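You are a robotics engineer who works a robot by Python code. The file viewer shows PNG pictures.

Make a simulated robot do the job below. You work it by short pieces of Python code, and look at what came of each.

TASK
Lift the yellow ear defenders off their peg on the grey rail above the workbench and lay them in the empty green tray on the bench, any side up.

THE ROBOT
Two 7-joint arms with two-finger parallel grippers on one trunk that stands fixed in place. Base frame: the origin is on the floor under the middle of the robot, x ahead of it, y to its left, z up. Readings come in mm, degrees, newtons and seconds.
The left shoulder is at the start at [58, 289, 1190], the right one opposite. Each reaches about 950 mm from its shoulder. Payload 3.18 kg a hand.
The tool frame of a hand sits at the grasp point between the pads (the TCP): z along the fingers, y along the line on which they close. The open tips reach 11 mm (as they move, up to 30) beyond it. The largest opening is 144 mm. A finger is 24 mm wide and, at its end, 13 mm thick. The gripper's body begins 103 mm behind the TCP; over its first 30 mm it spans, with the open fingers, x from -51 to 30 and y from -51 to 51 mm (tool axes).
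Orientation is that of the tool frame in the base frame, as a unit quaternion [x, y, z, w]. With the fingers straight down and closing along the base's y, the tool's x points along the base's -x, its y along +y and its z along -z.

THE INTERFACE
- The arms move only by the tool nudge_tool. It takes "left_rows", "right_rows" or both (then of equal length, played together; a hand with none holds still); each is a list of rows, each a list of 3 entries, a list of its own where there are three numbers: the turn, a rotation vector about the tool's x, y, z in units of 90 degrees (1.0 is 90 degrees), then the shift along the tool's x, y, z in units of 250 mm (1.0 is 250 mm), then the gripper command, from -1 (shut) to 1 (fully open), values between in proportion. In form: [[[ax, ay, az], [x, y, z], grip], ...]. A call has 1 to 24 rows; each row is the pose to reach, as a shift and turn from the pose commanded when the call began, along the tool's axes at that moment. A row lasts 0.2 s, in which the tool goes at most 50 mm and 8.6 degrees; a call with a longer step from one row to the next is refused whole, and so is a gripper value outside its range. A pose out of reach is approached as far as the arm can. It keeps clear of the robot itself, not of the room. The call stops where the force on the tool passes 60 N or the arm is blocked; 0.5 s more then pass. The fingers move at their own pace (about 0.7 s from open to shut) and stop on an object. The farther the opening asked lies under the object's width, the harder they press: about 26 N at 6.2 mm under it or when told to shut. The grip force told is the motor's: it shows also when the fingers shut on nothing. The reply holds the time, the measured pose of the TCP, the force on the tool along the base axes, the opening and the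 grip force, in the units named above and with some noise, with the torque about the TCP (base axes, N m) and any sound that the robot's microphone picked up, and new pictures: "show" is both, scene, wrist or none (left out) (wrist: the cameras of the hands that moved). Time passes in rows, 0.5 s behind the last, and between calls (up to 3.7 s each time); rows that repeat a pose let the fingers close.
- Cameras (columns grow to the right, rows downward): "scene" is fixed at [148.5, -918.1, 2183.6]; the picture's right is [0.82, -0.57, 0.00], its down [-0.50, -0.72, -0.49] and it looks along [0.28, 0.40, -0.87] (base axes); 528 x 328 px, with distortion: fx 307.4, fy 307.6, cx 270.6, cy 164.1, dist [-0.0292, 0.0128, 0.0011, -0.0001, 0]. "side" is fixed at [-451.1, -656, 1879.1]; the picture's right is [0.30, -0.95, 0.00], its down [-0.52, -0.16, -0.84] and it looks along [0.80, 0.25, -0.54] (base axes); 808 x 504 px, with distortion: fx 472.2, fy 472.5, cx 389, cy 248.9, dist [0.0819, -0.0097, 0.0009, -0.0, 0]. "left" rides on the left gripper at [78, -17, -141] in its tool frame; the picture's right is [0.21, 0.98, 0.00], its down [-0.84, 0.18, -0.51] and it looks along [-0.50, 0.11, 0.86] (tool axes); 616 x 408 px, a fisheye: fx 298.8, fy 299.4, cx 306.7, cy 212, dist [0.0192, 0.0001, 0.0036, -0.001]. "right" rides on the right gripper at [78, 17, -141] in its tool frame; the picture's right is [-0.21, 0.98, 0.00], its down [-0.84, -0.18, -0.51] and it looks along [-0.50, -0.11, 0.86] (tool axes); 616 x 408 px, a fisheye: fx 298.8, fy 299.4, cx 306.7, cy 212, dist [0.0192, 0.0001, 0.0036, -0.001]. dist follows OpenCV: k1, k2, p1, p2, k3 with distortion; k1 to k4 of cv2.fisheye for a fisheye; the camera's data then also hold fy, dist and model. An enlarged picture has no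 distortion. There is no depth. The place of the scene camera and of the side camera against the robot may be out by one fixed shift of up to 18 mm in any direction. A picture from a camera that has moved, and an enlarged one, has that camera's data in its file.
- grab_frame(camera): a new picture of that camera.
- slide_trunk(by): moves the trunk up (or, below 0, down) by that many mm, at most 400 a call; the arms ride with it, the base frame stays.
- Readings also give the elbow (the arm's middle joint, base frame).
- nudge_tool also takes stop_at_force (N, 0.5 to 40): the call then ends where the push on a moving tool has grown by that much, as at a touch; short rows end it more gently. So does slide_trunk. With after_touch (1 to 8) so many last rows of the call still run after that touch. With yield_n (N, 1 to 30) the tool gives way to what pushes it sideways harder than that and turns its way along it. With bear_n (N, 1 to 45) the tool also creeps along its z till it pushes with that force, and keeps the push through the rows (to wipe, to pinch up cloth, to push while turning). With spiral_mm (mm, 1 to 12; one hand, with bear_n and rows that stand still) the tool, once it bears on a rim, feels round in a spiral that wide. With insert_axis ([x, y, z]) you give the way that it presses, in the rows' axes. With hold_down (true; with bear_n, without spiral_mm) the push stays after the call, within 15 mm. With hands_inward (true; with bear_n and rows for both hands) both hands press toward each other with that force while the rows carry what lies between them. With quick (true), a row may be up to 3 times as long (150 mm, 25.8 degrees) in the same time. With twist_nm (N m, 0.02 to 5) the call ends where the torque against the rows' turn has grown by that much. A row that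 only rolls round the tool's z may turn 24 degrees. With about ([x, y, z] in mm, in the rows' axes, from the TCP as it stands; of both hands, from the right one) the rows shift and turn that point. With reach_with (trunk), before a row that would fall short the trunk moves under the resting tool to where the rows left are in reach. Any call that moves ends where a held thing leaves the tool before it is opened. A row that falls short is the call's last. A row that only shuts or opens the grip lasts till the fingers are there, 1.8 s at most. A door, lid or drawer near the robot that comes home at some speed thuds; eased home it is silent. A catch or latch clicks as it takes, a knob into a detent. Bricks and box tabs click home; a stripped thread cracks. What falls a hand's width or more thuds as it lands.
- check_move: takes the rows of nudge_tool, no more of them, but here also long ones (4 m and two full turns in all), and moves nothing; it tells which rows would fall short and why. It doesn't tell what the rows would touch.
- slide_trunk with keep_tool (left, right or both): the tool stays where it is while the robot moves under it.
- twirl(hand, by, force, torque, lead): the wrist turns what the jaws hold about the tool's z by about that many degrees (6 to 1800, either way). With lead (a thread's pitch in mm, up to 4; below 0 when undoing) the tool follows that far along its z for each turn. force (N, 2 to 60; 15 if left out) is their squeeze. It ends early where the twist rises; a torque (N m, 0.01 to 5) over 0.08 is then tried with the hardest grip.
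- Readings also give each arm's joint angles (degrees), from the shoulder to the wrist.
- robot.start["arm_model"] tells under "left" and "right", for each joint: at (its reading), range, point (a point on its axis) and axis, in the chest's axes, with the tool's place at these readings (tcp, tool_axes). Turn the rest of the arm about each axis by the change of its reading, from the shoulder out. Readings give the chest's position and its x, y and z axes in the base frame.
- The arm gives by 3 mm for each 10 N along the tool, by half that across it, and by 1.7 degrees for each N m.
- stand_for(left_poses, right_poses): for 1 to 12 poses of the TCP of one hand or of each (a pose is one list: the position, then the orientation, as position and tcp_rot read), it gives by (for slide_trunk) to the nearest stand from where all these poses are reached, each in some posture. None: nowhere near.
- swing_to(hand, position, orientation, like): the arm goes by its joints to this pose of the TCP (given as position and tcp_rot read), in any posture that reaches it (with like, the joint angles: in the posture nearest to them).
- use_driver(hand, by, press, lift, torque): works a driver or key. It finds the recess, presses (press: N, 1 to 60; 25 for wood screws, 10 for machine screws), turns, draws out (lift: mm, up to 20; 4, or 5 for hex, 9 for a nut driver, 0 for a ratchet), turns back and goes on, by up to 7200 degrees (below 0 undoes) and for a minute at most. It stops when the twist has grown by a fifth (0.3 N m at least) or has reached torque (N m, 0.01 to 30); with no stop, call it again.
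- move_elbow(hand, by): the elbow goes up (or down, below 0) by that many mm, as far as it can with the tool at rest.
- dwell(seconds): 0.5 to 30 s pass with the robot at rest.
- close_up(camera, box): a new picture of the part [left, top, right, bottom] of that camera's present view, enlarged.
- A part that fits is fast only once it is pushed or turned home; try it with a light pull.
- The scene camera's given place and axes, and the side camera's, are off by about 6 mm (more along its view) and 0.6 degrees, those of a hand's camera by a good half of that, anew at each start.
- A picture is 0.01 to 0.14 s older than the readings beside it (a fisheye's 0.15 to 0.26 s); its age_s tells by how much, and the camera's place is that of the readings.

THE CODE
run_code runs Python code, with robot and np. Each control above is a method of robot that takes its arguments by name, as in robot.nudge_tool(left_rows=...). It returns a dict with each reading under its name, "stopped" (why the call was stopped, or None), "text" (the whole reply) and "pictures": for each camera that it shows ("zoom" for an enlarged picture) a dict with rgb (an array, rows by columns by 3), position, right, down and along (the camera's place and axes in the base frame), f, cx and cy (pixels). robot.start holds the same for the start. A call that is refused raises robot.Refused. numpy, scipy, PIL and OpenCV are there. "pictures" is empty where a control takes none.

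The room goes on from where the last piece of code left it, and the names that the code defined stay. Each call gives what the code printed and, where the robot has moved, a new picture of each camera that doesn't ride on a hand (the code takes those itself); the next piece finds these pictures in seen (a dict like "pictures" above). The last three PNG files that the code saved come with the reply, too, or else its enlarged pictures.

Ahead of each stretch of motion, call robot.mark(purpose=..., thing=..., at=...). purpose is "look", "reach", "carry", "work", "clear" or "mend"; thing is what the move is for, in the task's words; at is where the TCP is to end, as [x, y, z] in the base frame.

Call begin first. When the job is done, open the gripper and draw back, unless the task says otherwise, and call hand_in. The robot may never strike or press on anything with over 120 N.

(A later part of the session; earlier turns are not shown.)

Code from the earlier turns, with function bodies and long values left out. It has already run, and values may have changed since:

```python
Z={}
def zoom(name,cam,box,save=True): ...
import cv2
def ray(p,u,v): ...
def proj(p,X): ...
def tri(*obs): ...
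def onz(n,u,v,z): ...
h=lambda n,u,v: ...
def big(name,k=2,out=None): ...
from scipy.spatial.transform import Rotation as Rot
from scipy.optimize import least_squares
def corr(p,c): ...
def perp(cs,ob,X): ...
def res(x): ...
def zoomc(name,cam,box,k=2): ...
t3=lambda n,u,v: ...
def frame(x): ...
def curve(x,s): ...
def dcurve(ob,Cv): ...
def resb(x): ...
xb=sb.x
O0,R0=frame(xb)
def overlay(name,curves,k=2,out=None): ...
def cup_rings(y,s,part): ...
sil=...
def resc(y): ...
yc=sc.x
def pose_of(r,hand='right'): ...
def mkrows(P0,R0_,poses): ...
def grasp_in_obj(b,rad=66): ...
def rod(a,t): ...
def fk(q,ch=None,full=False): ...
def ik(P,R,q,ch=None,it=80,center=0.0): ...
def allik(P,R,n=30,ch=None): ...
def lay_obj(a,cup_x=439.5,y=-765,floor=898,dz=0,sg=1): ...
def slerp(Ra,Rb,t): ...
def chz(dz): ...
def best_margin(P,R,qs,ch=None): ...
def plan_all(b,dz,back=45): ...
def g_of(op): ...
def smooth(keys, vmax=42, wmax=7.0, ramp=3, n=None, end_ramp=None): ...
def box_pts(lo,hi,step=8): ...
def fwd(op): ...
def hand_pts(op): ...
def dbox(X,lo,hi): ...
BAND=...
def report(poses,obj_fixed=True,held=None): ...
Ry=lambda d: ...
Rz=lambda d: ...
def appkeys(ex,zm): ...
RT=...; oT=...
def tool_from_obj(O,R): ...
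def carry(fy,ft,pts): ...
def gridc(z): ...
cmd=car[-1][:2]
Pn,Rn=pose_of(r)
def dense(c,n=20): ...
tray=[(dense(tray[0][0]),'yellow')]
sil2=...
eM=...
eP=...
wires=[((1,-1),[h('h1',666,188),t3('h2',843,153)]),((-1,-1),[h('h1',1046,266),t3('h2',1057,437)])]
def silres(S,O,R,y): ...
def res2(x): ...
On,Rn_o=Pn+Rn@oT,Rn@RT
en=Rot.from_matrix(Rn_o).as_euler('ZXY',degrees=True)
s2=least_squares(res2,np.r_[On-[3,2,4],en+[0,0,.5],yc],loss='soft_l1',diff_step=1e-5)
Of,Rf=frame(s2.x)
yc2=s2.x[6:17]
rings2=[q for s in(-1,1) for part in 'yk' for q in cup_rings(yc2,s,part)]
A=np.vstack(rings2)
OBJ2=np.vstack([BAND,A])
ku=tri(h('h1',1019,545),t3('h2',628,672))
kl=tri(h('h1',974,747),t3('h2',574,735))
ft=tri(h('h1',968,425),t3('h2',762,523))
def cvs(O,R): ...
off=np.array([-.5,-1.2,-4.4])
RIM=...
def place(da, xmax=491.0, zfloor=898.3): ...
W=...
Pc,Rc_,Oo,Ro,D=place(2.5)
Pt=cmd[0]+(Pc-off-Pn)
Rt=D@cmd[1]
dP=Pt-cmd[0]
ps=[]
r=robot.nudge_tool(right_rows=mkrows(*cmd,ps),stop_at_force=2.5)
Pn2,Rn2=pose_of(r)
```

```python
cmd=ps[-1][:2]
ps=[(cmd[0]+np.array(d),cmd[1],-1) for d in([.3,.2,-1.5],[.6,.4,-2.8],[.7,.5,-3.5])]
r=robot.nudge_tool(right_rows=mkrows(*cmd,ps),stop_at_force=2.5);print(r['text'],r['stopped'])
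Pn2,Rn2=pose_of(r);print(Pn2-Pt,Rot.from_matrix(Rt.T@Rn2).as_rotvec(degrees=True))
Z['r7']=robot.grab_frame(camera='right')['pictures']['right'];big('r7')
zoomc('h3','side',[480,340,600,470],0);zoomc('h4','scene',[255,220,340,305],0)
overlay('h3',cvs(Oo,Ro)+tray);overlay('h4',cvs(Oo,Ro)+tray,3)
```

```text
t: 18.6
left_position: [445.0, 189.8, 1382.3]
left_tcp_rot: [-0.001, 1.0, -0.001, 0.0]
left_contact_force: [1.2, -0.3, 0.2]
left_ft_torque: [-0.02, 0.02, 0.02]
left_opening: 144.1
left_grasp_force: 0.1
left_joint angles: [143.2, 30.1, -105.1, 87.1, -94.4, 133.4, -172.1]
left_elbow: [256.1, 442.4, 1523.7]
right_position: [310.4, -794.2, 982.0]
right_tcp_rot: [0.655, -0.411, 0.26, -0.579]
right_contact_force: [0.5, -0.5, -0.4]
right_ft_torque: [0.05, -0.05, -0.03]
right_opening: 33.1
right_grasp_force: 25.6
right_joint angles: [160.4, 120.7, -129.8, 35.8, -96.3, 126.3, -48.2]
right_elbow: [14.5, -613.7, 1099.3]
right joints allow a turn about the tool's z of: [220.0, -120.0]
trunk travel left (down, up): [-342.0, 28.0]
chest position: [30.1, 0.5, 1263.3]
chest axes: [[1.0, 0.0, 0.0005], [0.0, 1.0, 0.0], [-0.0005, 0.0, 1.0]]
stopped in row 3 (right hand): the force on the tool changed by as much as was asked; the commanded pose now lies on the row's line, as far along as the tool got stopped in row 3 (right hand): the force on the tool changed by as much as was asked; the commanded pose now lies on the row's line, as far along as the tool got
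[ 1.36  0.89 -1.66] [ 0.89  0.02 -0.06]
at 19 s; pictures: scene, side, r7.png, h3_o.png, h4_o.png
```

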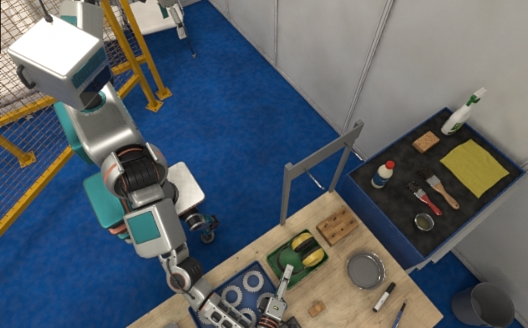

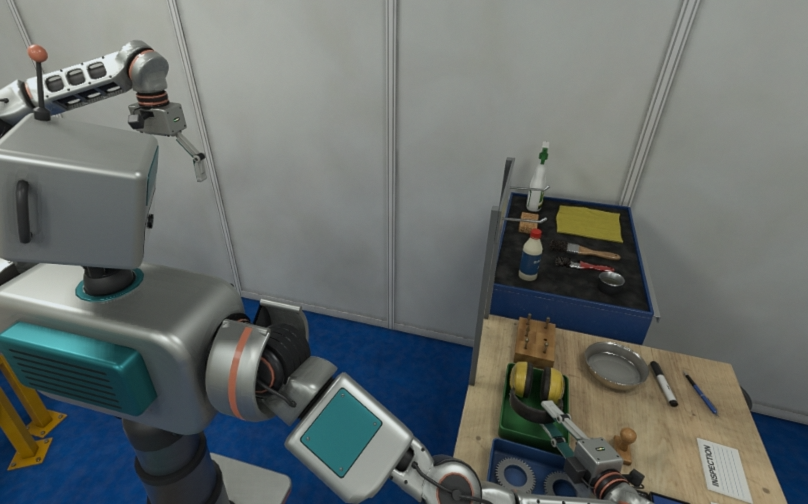

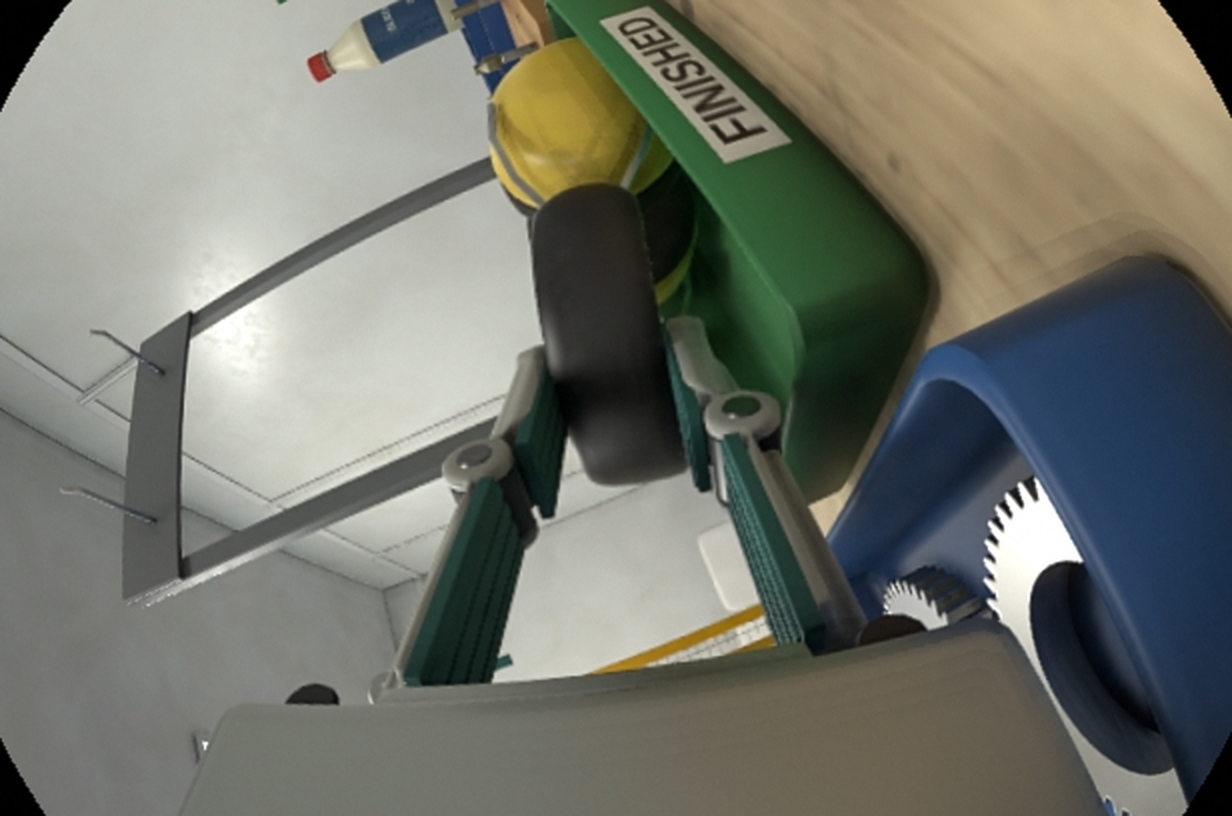

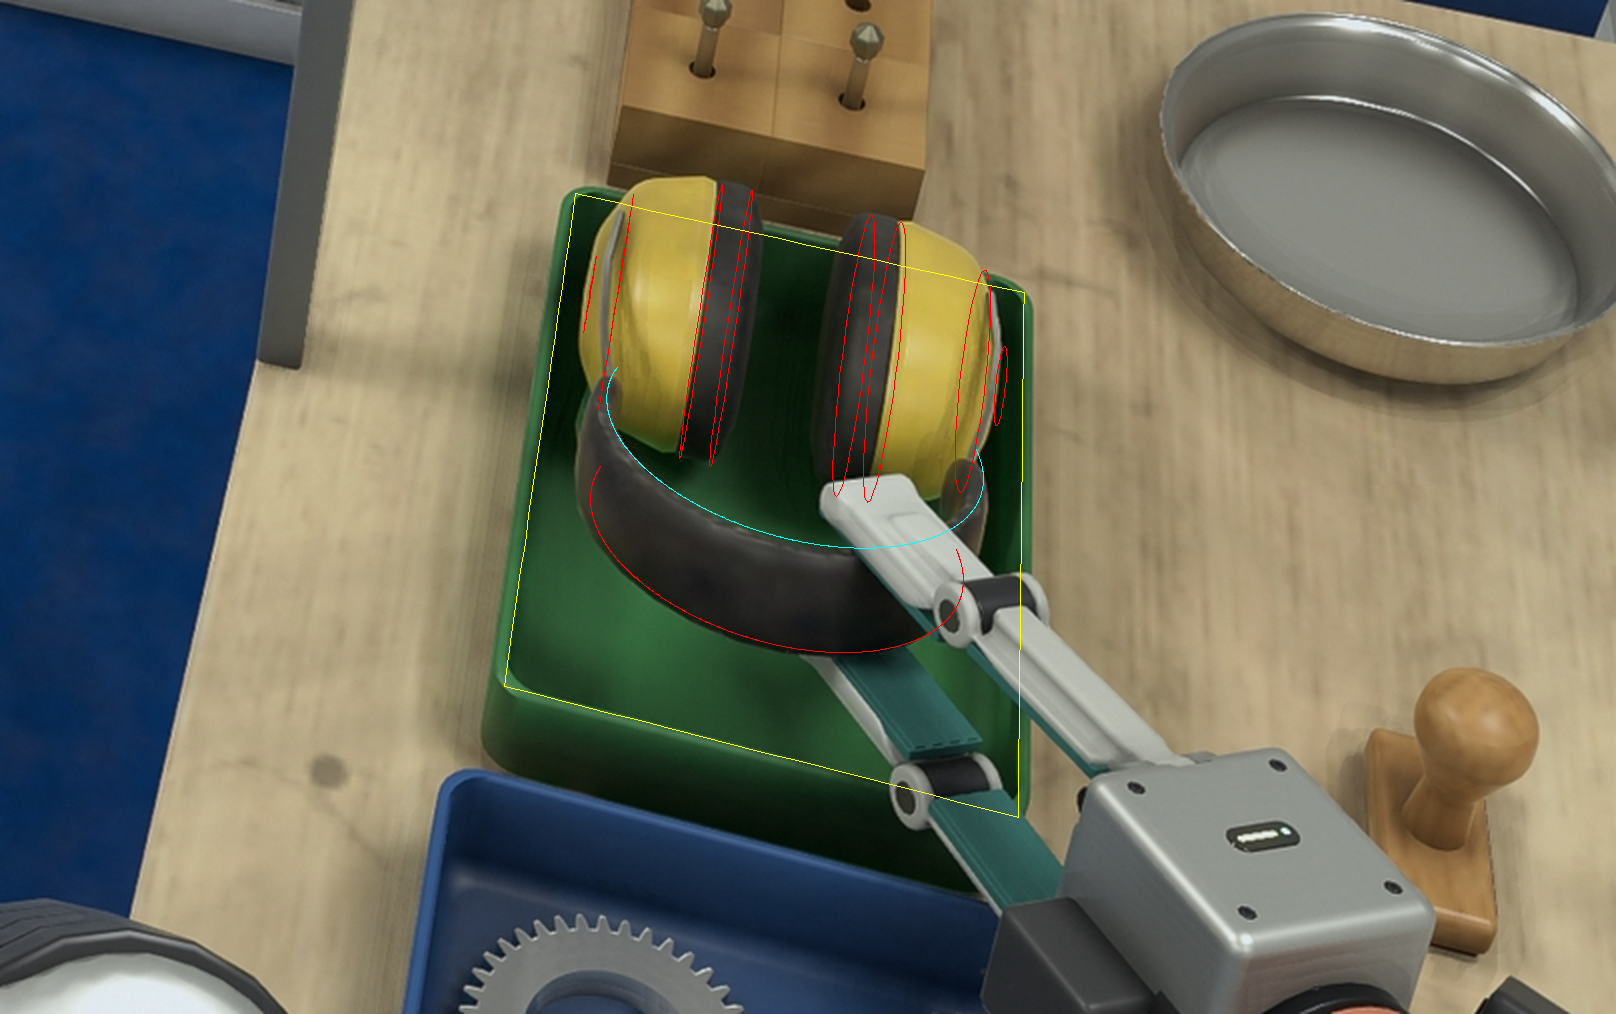

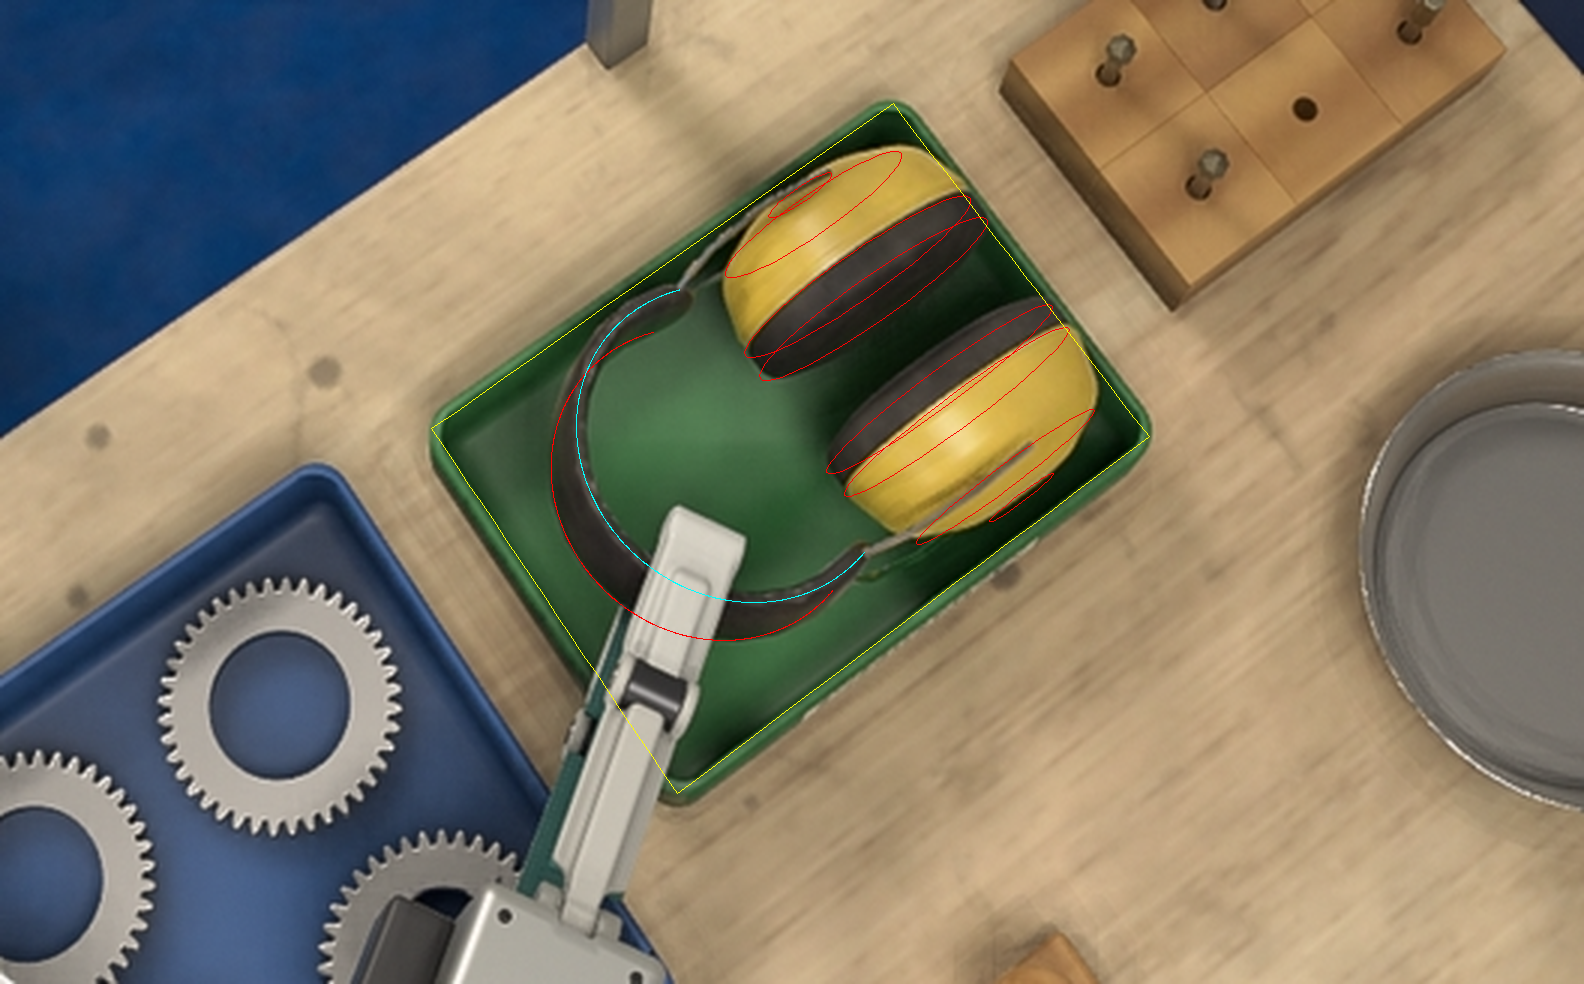

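```python
cmd=(Pn2.copy(),Rn2.copy())
piv_t=np.array([0,22,11.]);piv=cmd[0]+cmd[1]@piv_t
Rx=lambda d:Rot.from_euler('x',d,degrees=True).as_matrix()
print((cmd[1]@Rx(-16))[:,2])
def relpose(pitch,down,back,up=0):
    R=cmd[1]@Rx(-pitch);return piv-[0,0,down]-R@piv_t-R[:,2]*back+[0,0,up],R
rel=[(*relpose(0,0,0),g_of(42))]+[(*relpose(*a),g_of(o)) for a,o in(((3,0,0),44),((7.5,2,0),46),((12,5,1),48),((15,7.5,4),50),((16,9,10),50),((16,9.5,18),50),((16,9,27),50),((16,8,34),50))]
for P,R,g in rel:
    X=P+off+hand_pts((g+1)*72)@R.T
    print(np.round(P),round((g+1)*72),{k:round(float(dbox(X,*v)),1) for k,v in RIM.items()},X[:,2].min().round(1),'tip',P+off+R@[0,(g+1)*36,28])
end=(rel[-1][0]-rel[-1][1][:,2]*45+[0,0,110],rel[-1][1],1)
print(robot.check_move(right_rows=mkrows(*cmd,rel+[end]))['text'])
```

```text
[ 0.72  0.53 -0.46]
[ 310. -794.  982.] 42 {'g-x': 4.4, 'g-y': 15.3, 'b+x': 3.0, 'b-y': 4.8} 937.1 tip [ 327.77 -780.    951.74]
[ 311. -794.  982.] 44 {'g-x': 5.3, 'g-y': 15.8, 'b+x': 5.3, 'b-y': 11.2} 935.3 tip [ 327.3  -780.    949.91]
[ 313. -793.  981.] 46 {'g-x': 5.3, 'g-y': 15.7, 'b+x': 7.4, 'b-y': 18.0} 931.3 tip [ 326.54 -780.12  945.7 ]
[ 314. -792.  978.] 48 {'g-x': 4.8, 'g-y': 15.2, 'b+x': 8.2, 'b-y': 22.7} 926.7 tip [ 324.83 -780.91  940.98]
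[ 313. -793.  977.] 50 {'g-x': 5.7, 'g-y': 14.4, 'b+x': 6.9, 'b-y': 26.4} 924.2 tip [ 321.78 -782.79  938.2 ]
[ 309. -796.  978.] 50 {'g-x': 4.5, 'g-y': 14.3, 'b+x': 6.6, 'b-y': 28.6} 925.3 tip [ 317.33 -786.    939.26]
[ 303. -800.  982.] 50 {'g-x': 4.1, 'g-y': 17.5, 'b+x': 6.1, 'b-y': 31.2} 928.4 tip [ 311.58 -790.2   942.4 ]
[ 297. -805.  986.] 50 {'g-x': 4.5, 'g-y': 19.5, 'b+x': 7.7, 'b-y': 35.7} 933.0 tip [ 305.11 -794.93  947.  ]
[ 292. -809.  990.] 50 {'g-x': 6.2, 'g-y': 20.2, 'b+x': 10.6, 'b-y': 39.9} 937.2 tip [ 300.08 -798.61  951.18]
every row is in reach
at 19 s; pictures: scene, side
```

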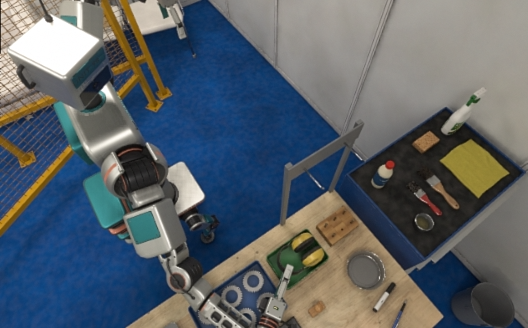

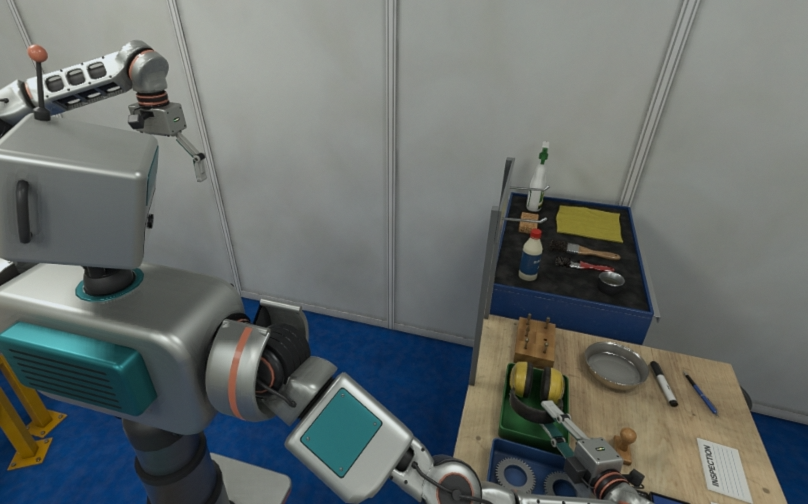

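```python
g43=g_of(43)
rel=[(*relpose(0,0,0),g43)]+[(*relpose(*a),g43) for a in((3,0,0),(7.5,2.5,0),(12,6.5,0),(15,10,2),(16,12,8),(16,12,17),(16,11.5,28),(16,10,38),(16,8,45))]
for P,R,g in rel:
    X=P+off+hand_pts((g+1)*72)@R.T
    print(np.round(P),{k:round(float(dbox(X,*v)),1) for k,v in RIM.items()})
c=robot.check_move(right_rows=mkrows(*cmd,rel))['text'];print(c)
if 'every row is in reach' in c:
    robot.mark(purpose='clear',thing='yellow ear defenders',at=[float(v) for v in rel[-1][0]])
    r=robot.nudge_tool(right_rows=mkrows(*cmd,rel));print(r['text']);cmd=rel[-1][:2]
    Z['r8']=robot.grab_frame(camera='right')['pictures']['right'];big('r8')
    zoomc('h5','side',[480,340,600,470],0);zoomc('h6','scene',[255,220,340,305],0)
    overlay('h5',tray);overlay('h6',tray,3)
```

```text
[ 310. -794.  982.] {'g-x': 3.9, 'g-y': 15.1, 'b+x': 2.7, 'b-y': 4.8}
[ 311. -794.  982.] {'g-x': 5.8, 'g-y': 16.0, 'b+x': 5.7, 'b-y': 11.2}
[ 313. -793.  980.] {'g-x': 6.2, 'g-y': 16.1, 'b+x': 8.1, 'b-y': 17.6}
[ 315. -792.  976.] {'g-x': 5.2, 'g-y': 15.4, 'b+x': 9.0, 'b-y': 21.4}
[ 314. -792.  974.] {'g-x': 4.6, 'g-y': 14.7, 'b+x': 8.9, 'b-y': 23.7}
[ 310. -795.  974.] {'g-x': 5.4, 'g-y': 13.9, 'b+x': 7.5, 'b-y': 25.1}
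[ 304. -800.  979.] {'g-x': 5.5, 'g-y': 16.3, 'b+x': 7.6, 'b-y': 28.3}
[ 296. -805.  984.] {'g-x': 5.8, 'g-y': 20.2, 'b+x': 9.0, 'b-y': 33.6}
[ 289. -811.  990.] {'g-x': 8.7, 'g-y': 21.3, 'b+x': 13.1, 'b-y': 39.7}
[ 284. -814.  995.] {'g-x': 12.5, 'g-y': 22.8, 'b+x': 17.0, 'b-y': 43.5}
every row is in reach
t: 21.3
left_position: [444.9, 189.8, 1382.4]
left_tcp_rot: [-0.001, 1.0, -0.001, 0.0]
left_contact_force: [-0.4, -0.5, 0.5]
left_ft_torque: [-0.05, 0.0, -0.01]
left_opening: 144.1
left_grasp_force: 0.1
left_joint angles: [143.2, 30.1, -105.1, 87.1, -94.4, 133.4, -172.1]
left_elbow: [256.1, 442.4, 1523.7]
right_position: [284.3, -815.6, 996.7]
right_tcp_rot: [0.733, -0.444, 0.197, -0.475]
right_contact_force: [-0.1, 0.2, -0.9]
right_ft_torque: [-0.02, -0.02, 0.0]
right_opening: 42.4
right_grasp_force: 0.0
right_joint angles: [146.5, 114.8, -123.8, 41.4, -100.1, 123.3, -42.4]
right_elbow: [-6.8, -632.5, 1145.4]
right joints allow a turn about the tool's z of: [220.0, -130.0]
trunk travel left (down, up): [-342.0, 28.0]
chest position: [30.0, 0.5, 1263.3]
chest axes: [[1.0, 0.0, 0.0006], [0.0, 1.0, 0.0], [-0.0006, 0.0, 1.0]]
at 21 s; pictures: scene, side, r8.png, h5_o.png, h6_o.png
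```

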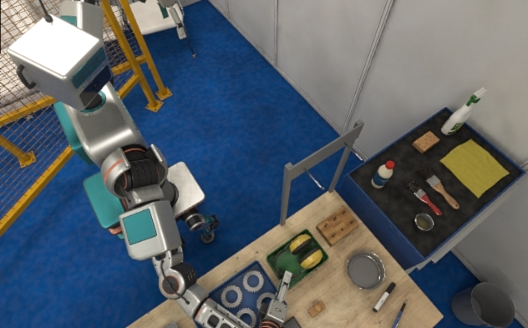

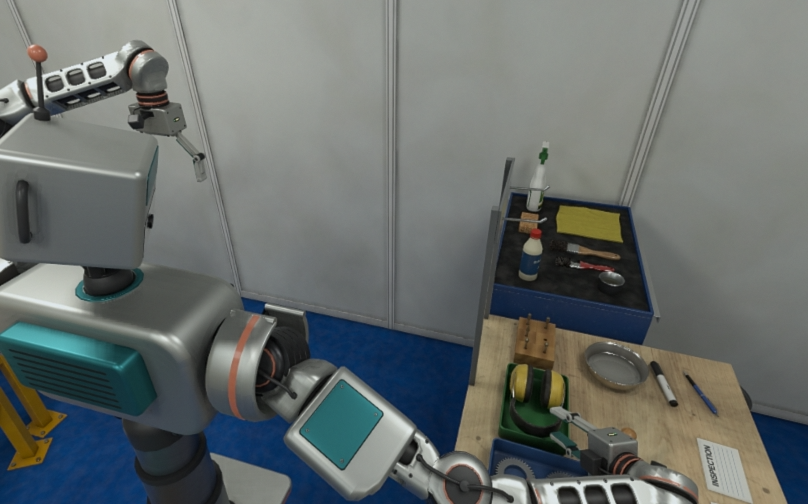

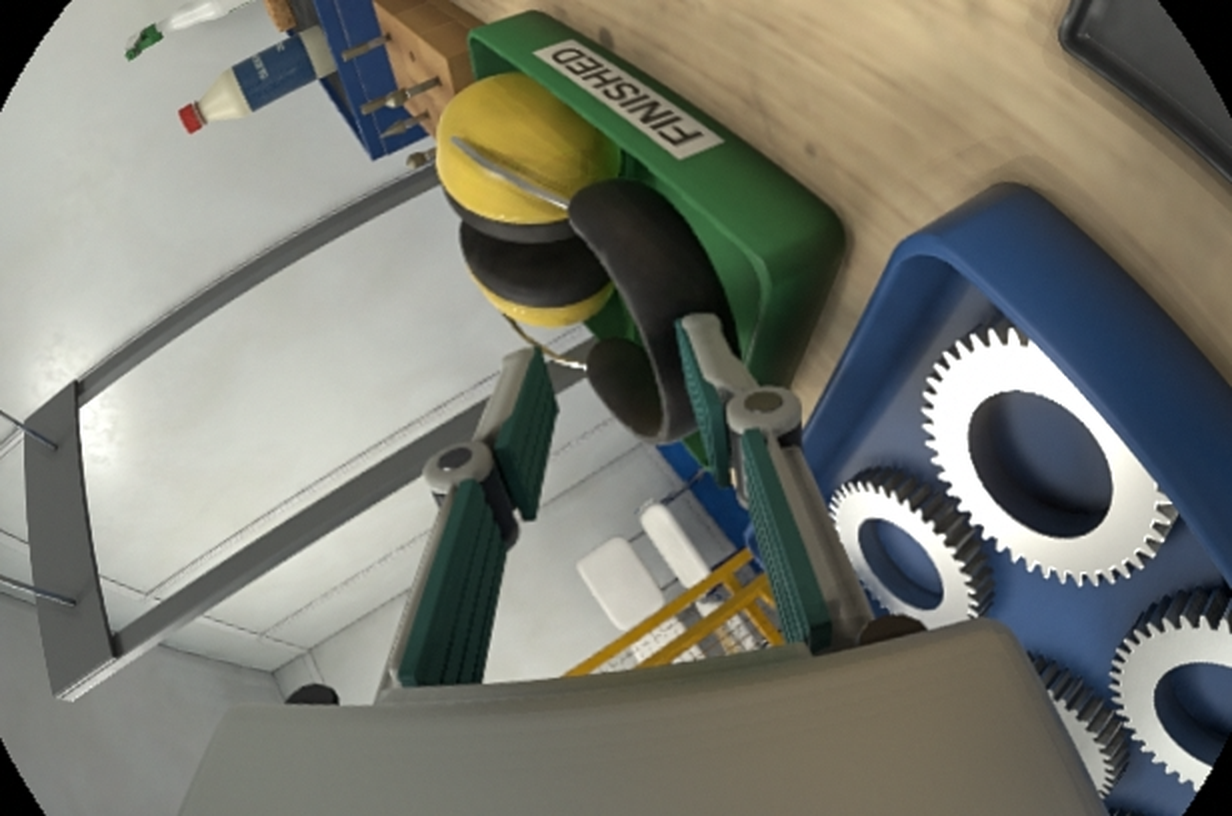

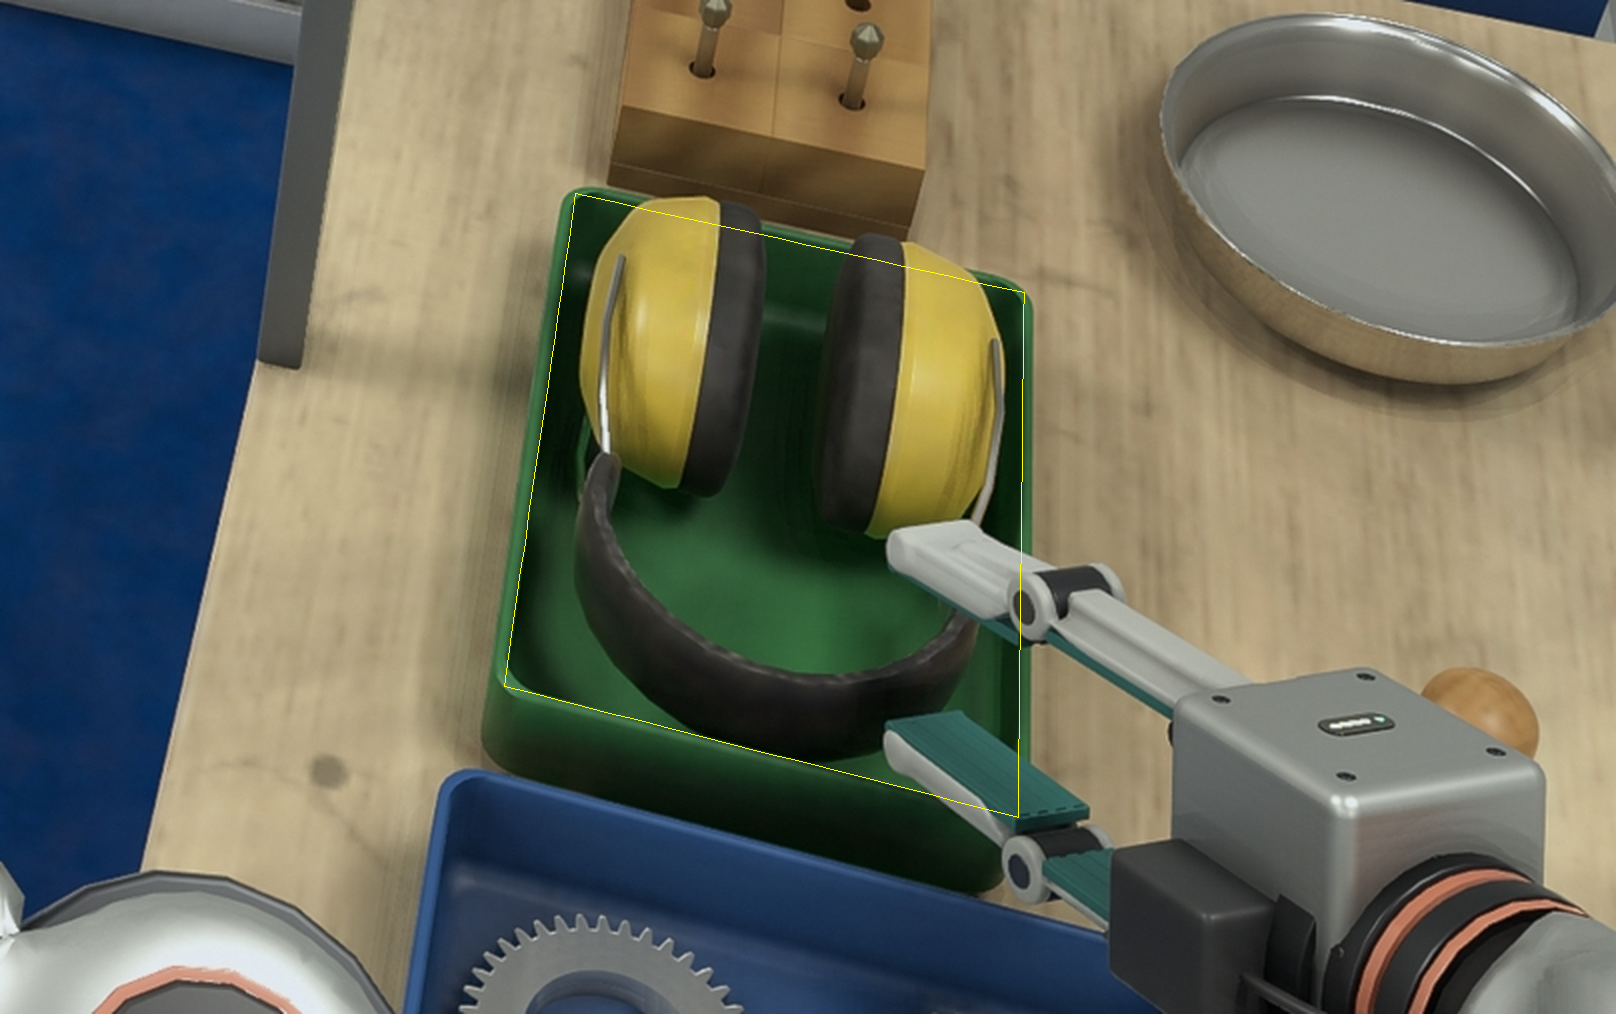

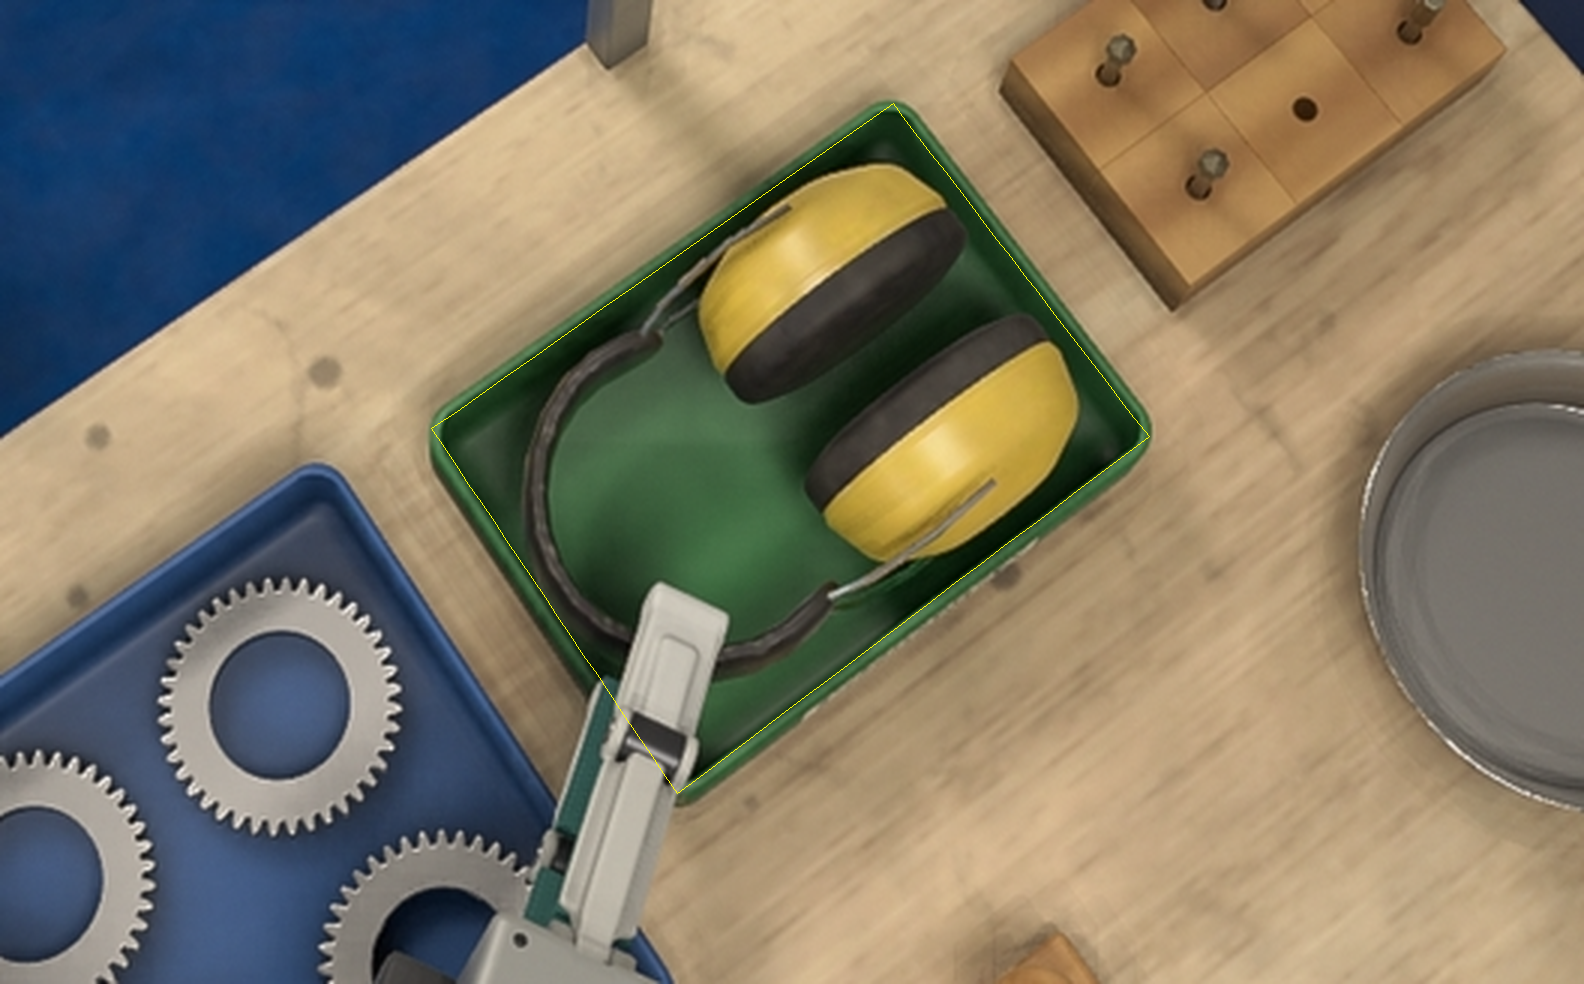

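```python
ps=[(cmd[0]+np.array(d,float),cmd[1],g_of(o)) for d,o in(([-5,-2,12],43),([-13,-4,36],43),([-22,-4,70],80),([-30,-2,106],120),([-37,1,138],144),([-42,4,160],144),([-44,5,170],144))]
c=robot.check_move(right_rows=mkrows(*cmd,ps))['text'];print(c)
if 'every row is in reach' in c:
    robot.mark(purpose='clear',thing='yellow ear defenders',at=[float(v) for v in ps[-1][0]])
    r=robot.nudge_tool(right_rows=mkrows(*cmd,ps));print(r['text']);cmd=ps[-1][:2]
    Z['r9']=robot.grab_frame(camera='right')['pictures']['right'];big('r9')
    zoomc('h7','side',[480,340,600,470],2);zoomc('h8','scene',[255,220,340,305],3)
```

```text
every row is in reach
t: 23.3
left_position: [445.0, 189.9, 1382.4]
left_tcp_rot: [-0.001, 1.0, -0.001, 0.0]
left_contact_force: [-0.5, 1.2, -0.3]
left_ft_torque: [0.0, 0.02, -0.04]
left_opening: 144.1
left_grasp_force: 0.1
left_joint angles: [143.4, 30.0, -105.2, 86.8, -94.4, 133.7, -172.4]
left_elbow: [253.3, 443.6, 1522.0]
right_position: [241.2, -808.4, 1166.6]
right_tcp_rot: [0.733, -0.444, 0.198, -0.475]
right_contact_force: [0.3, 0.5, 0.3]
right_ft_torque: [-0.03, 0.0, -0.02]
right_opening: 143.9
right_grasp_force: 0.0
right_joint angles: [122.9, 113.9, -87.4, 54.1, -108.1, 137.9, -32.9]
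right_elbow: [-49.9, -633.8, 1197.9]
right joints allow a turn about the tool's z of: [220.0, -140.0]
trunk travel left (down, up): [-342.0, 28.0]
chest position: [30.1, -0.3, 1260.2]
chest axes: [[1.0, 0.0, 0.0005], [0.0, 1.0, -0.0001], [-0.0005, 0.0001, 1.0]]
at 23 s; pictures: scene, side, r9.png, h7.png, h8.png
```

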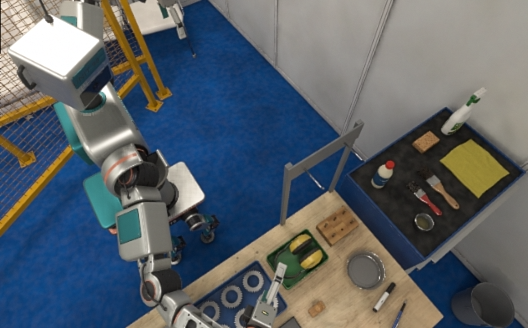

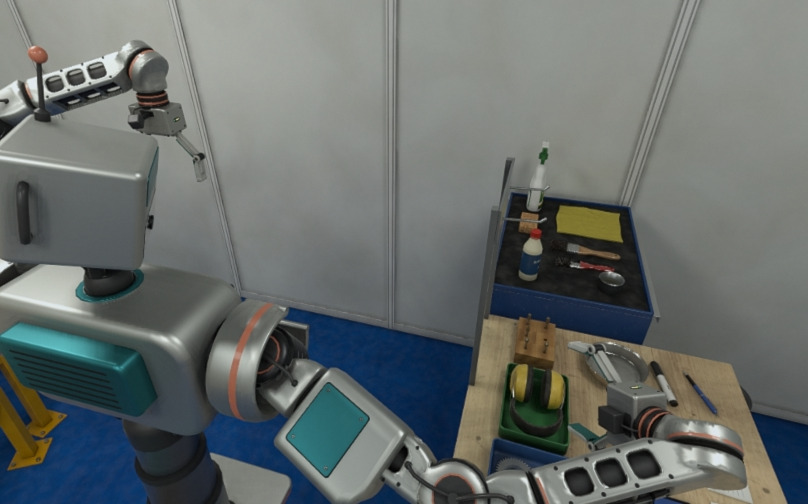

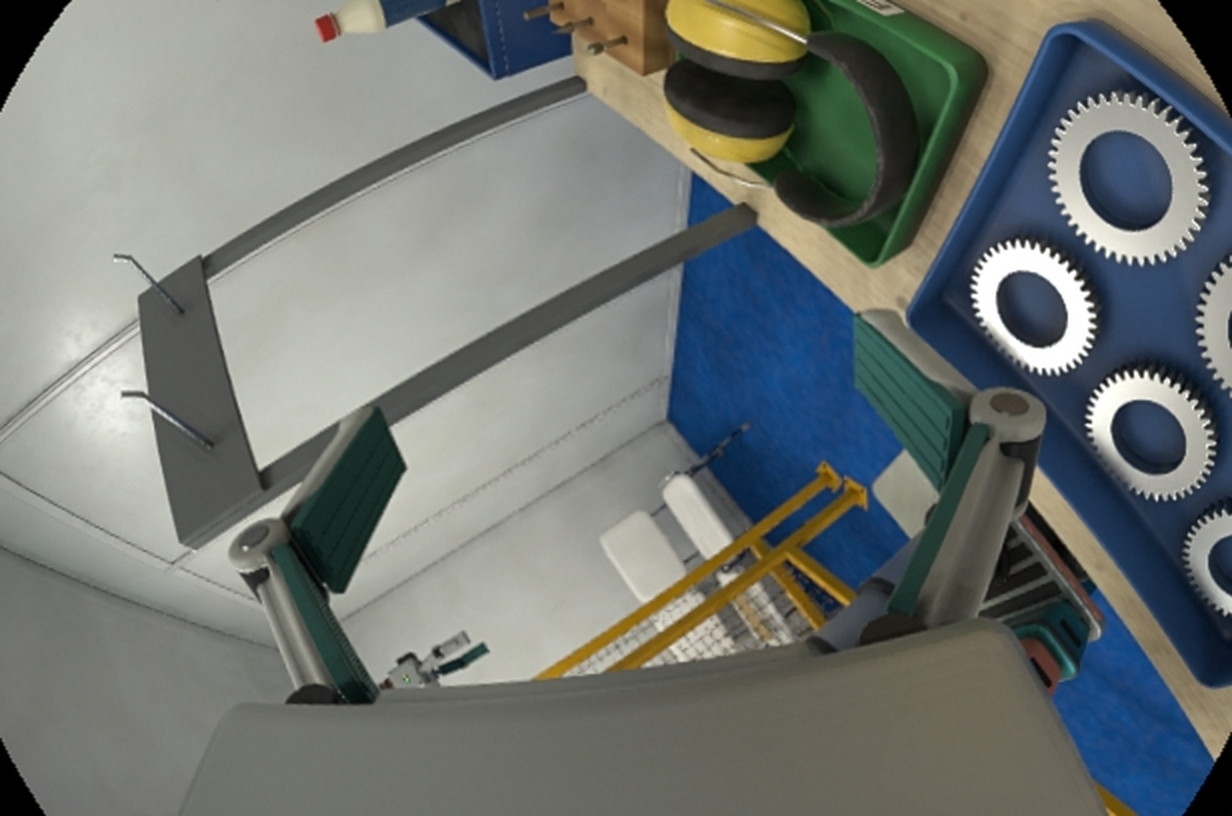

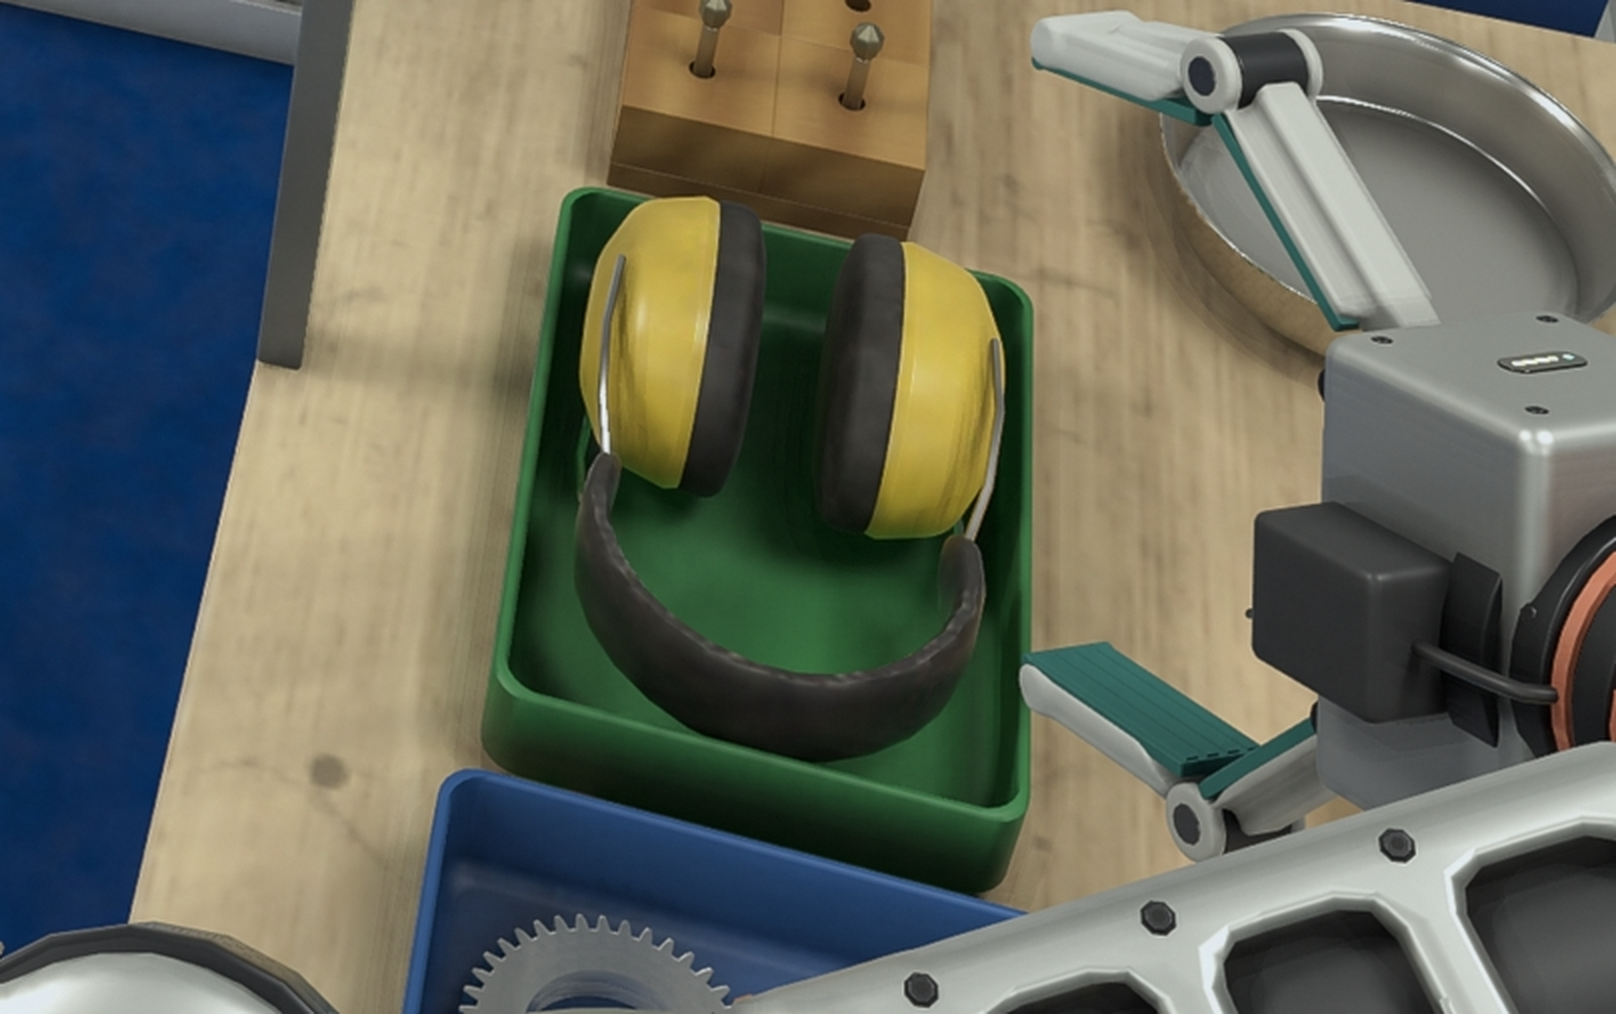

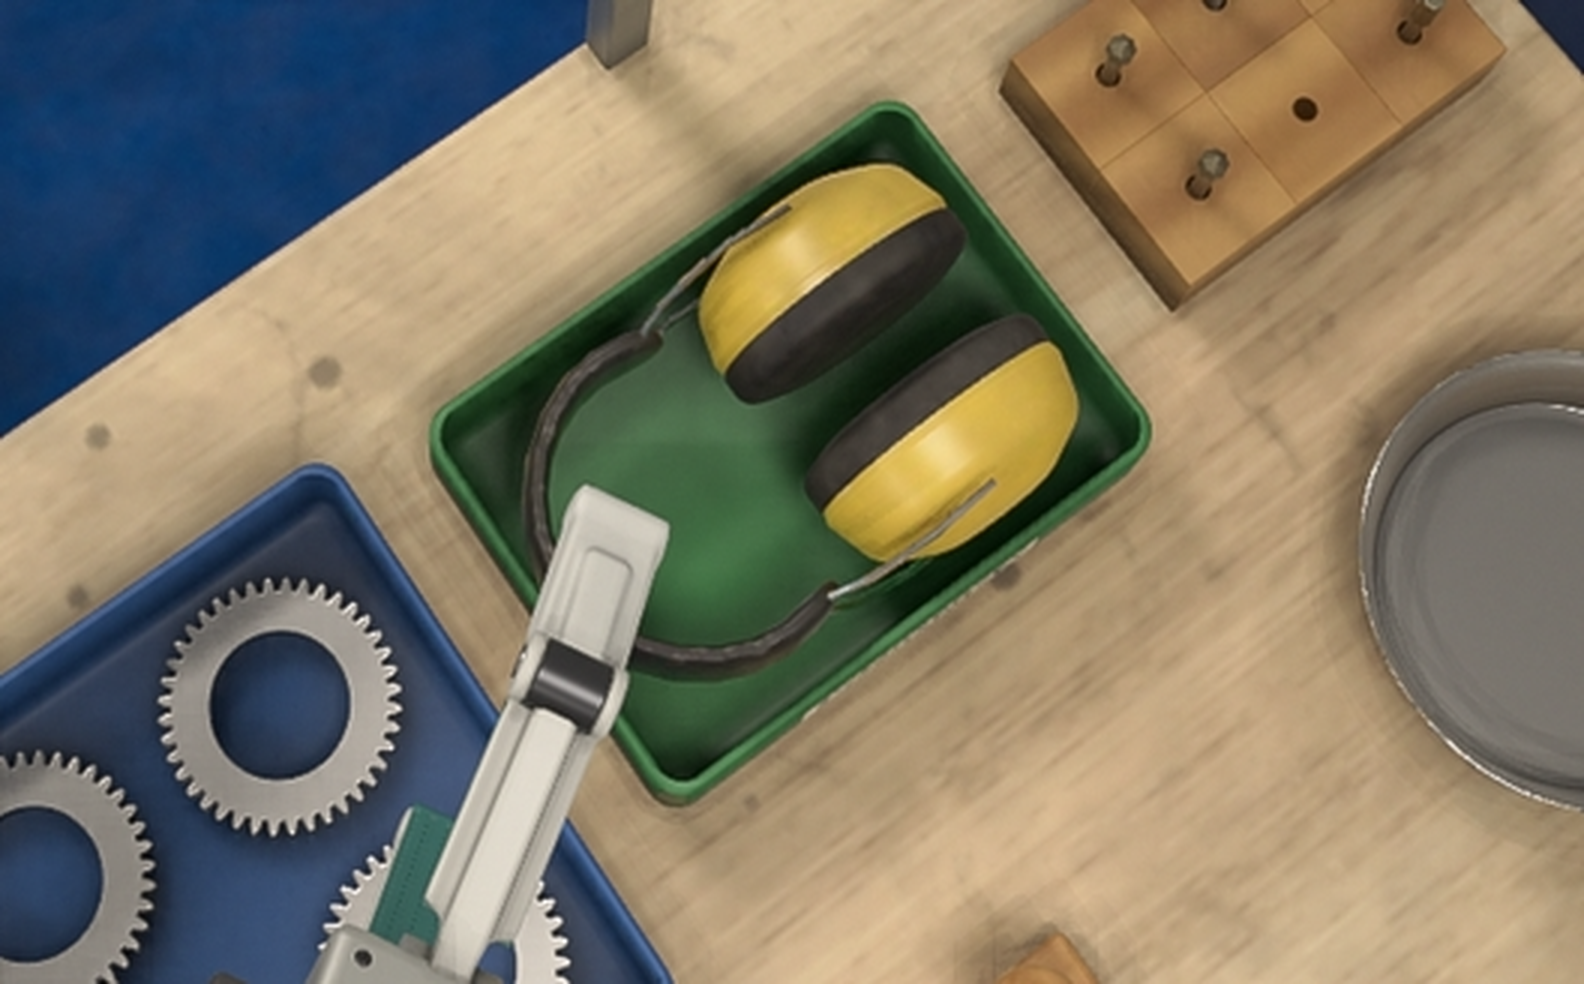

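```python
sil3={(1,'y'):[h('h7',*q) for q in [(712,197),(655,199),(628,218),(595,275),(581,350),(625,468),(670,488)]]+[t3('h8',*q) for q in [(935,190),(895,166),(850,168),(705,290),(702,330),(720,370)]],
(1,'k'):[h('h7',*q) for q in [(745,205),(763,232),(765,300),(752,400),(730,475),(705,497)]]+[t3('h8',*q) for q in [(960,225),(963,252),(910,320),(840,370),(765,403),(735,395)]],
(-1,'y'):[h('h7',*q) for q in [(915,243),(965,272),(990,310),(950,525),(900,539)]]+[t3('h8',*q) for q in [(1065,365),(1078,410),(1050,470),(990,530),(935,556),(880,560),(835,535)]],
(-1,'k'):[h('h7',*q) for q in [(875,235),(850,250),(828,320),(815,420),(822,505),(850,531)]]+[t3('h8',*q) for q in [(1035,320),(1010,316),(930,358),(860,412),(812,465),(808,495)]]}
eM3=[h('h7',*q) for q in [(603,520),(630,580),(680,632),(750,665),(830,680),(900,668),(950,630)]]
w3=[((1,-1),[h('h7',622,258),t3('h8',788,209)]),((-1,-1),[h('h7',995,341),t3('h8',993,485)])]
def res3(x):
    xx=np.r_[x,xb[6:9]];O,R=frame(xx)
    r=silres(sil3,O,R,yc2)+[dcurve(o,curve(xx,-1)) for o in eM3]
    for (sc_,st),obs in w3:
        X=O+R@[sc_*xb[9],st*xb[10],xb[11]]
        for ob in obs:
            o,d=ray(Z[ob[0]],ob[1],ob[2]);v=X-o;r+=list(v-d*(v@d))
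    return np.array(r)
s3=least_squares(lambda v:res3(np.r_[v[:3],Rot.from_matrix(Rot.from_rotvec(v[3:]-1,degrees=True).as_matrix()@lay_obj(2,sg=-1)[1]).as_euler('ZXY',degrees=True)]),[349,-764,942,1,1,1],loss='soft_l1',diff_step=1e-4)
Rfin=Rot.from_rotvec(s3.x[3:]-1,degrees=True).as_matrix()@lay_obj(2,sg=-1)[1];W=s3.x[:3]+OBJ2@Rfin.T
print('rms',np.sqrt((s3.fun**2).mean()),'tilt',np.degrees(np.arcsin(Rfin[2,2])),'extent',W.min(0),W.max(0),'band lowest edge',s3.x[:3]+Rfin@[0,17.4,55.5])
print('tray inside x 289.5..491.5, y -836.5..-693.2, floor ~899, rim 933')
```

```text
rms 0.7196554315177126 tilt 2.5655071412704857 extent [ 290.16 -828.47  898.22] [ 482.4  -701.87  980.9 ] band lowest edge [ 291.88 -764.67  928.42]
tray inside x 289.5..491.5, y -836.5..-693.2, floor ~899, rim 933
at 23 s; pictures: none, as the robot has not moved
```

Request:
hand_in()

```text
Handed in.
```

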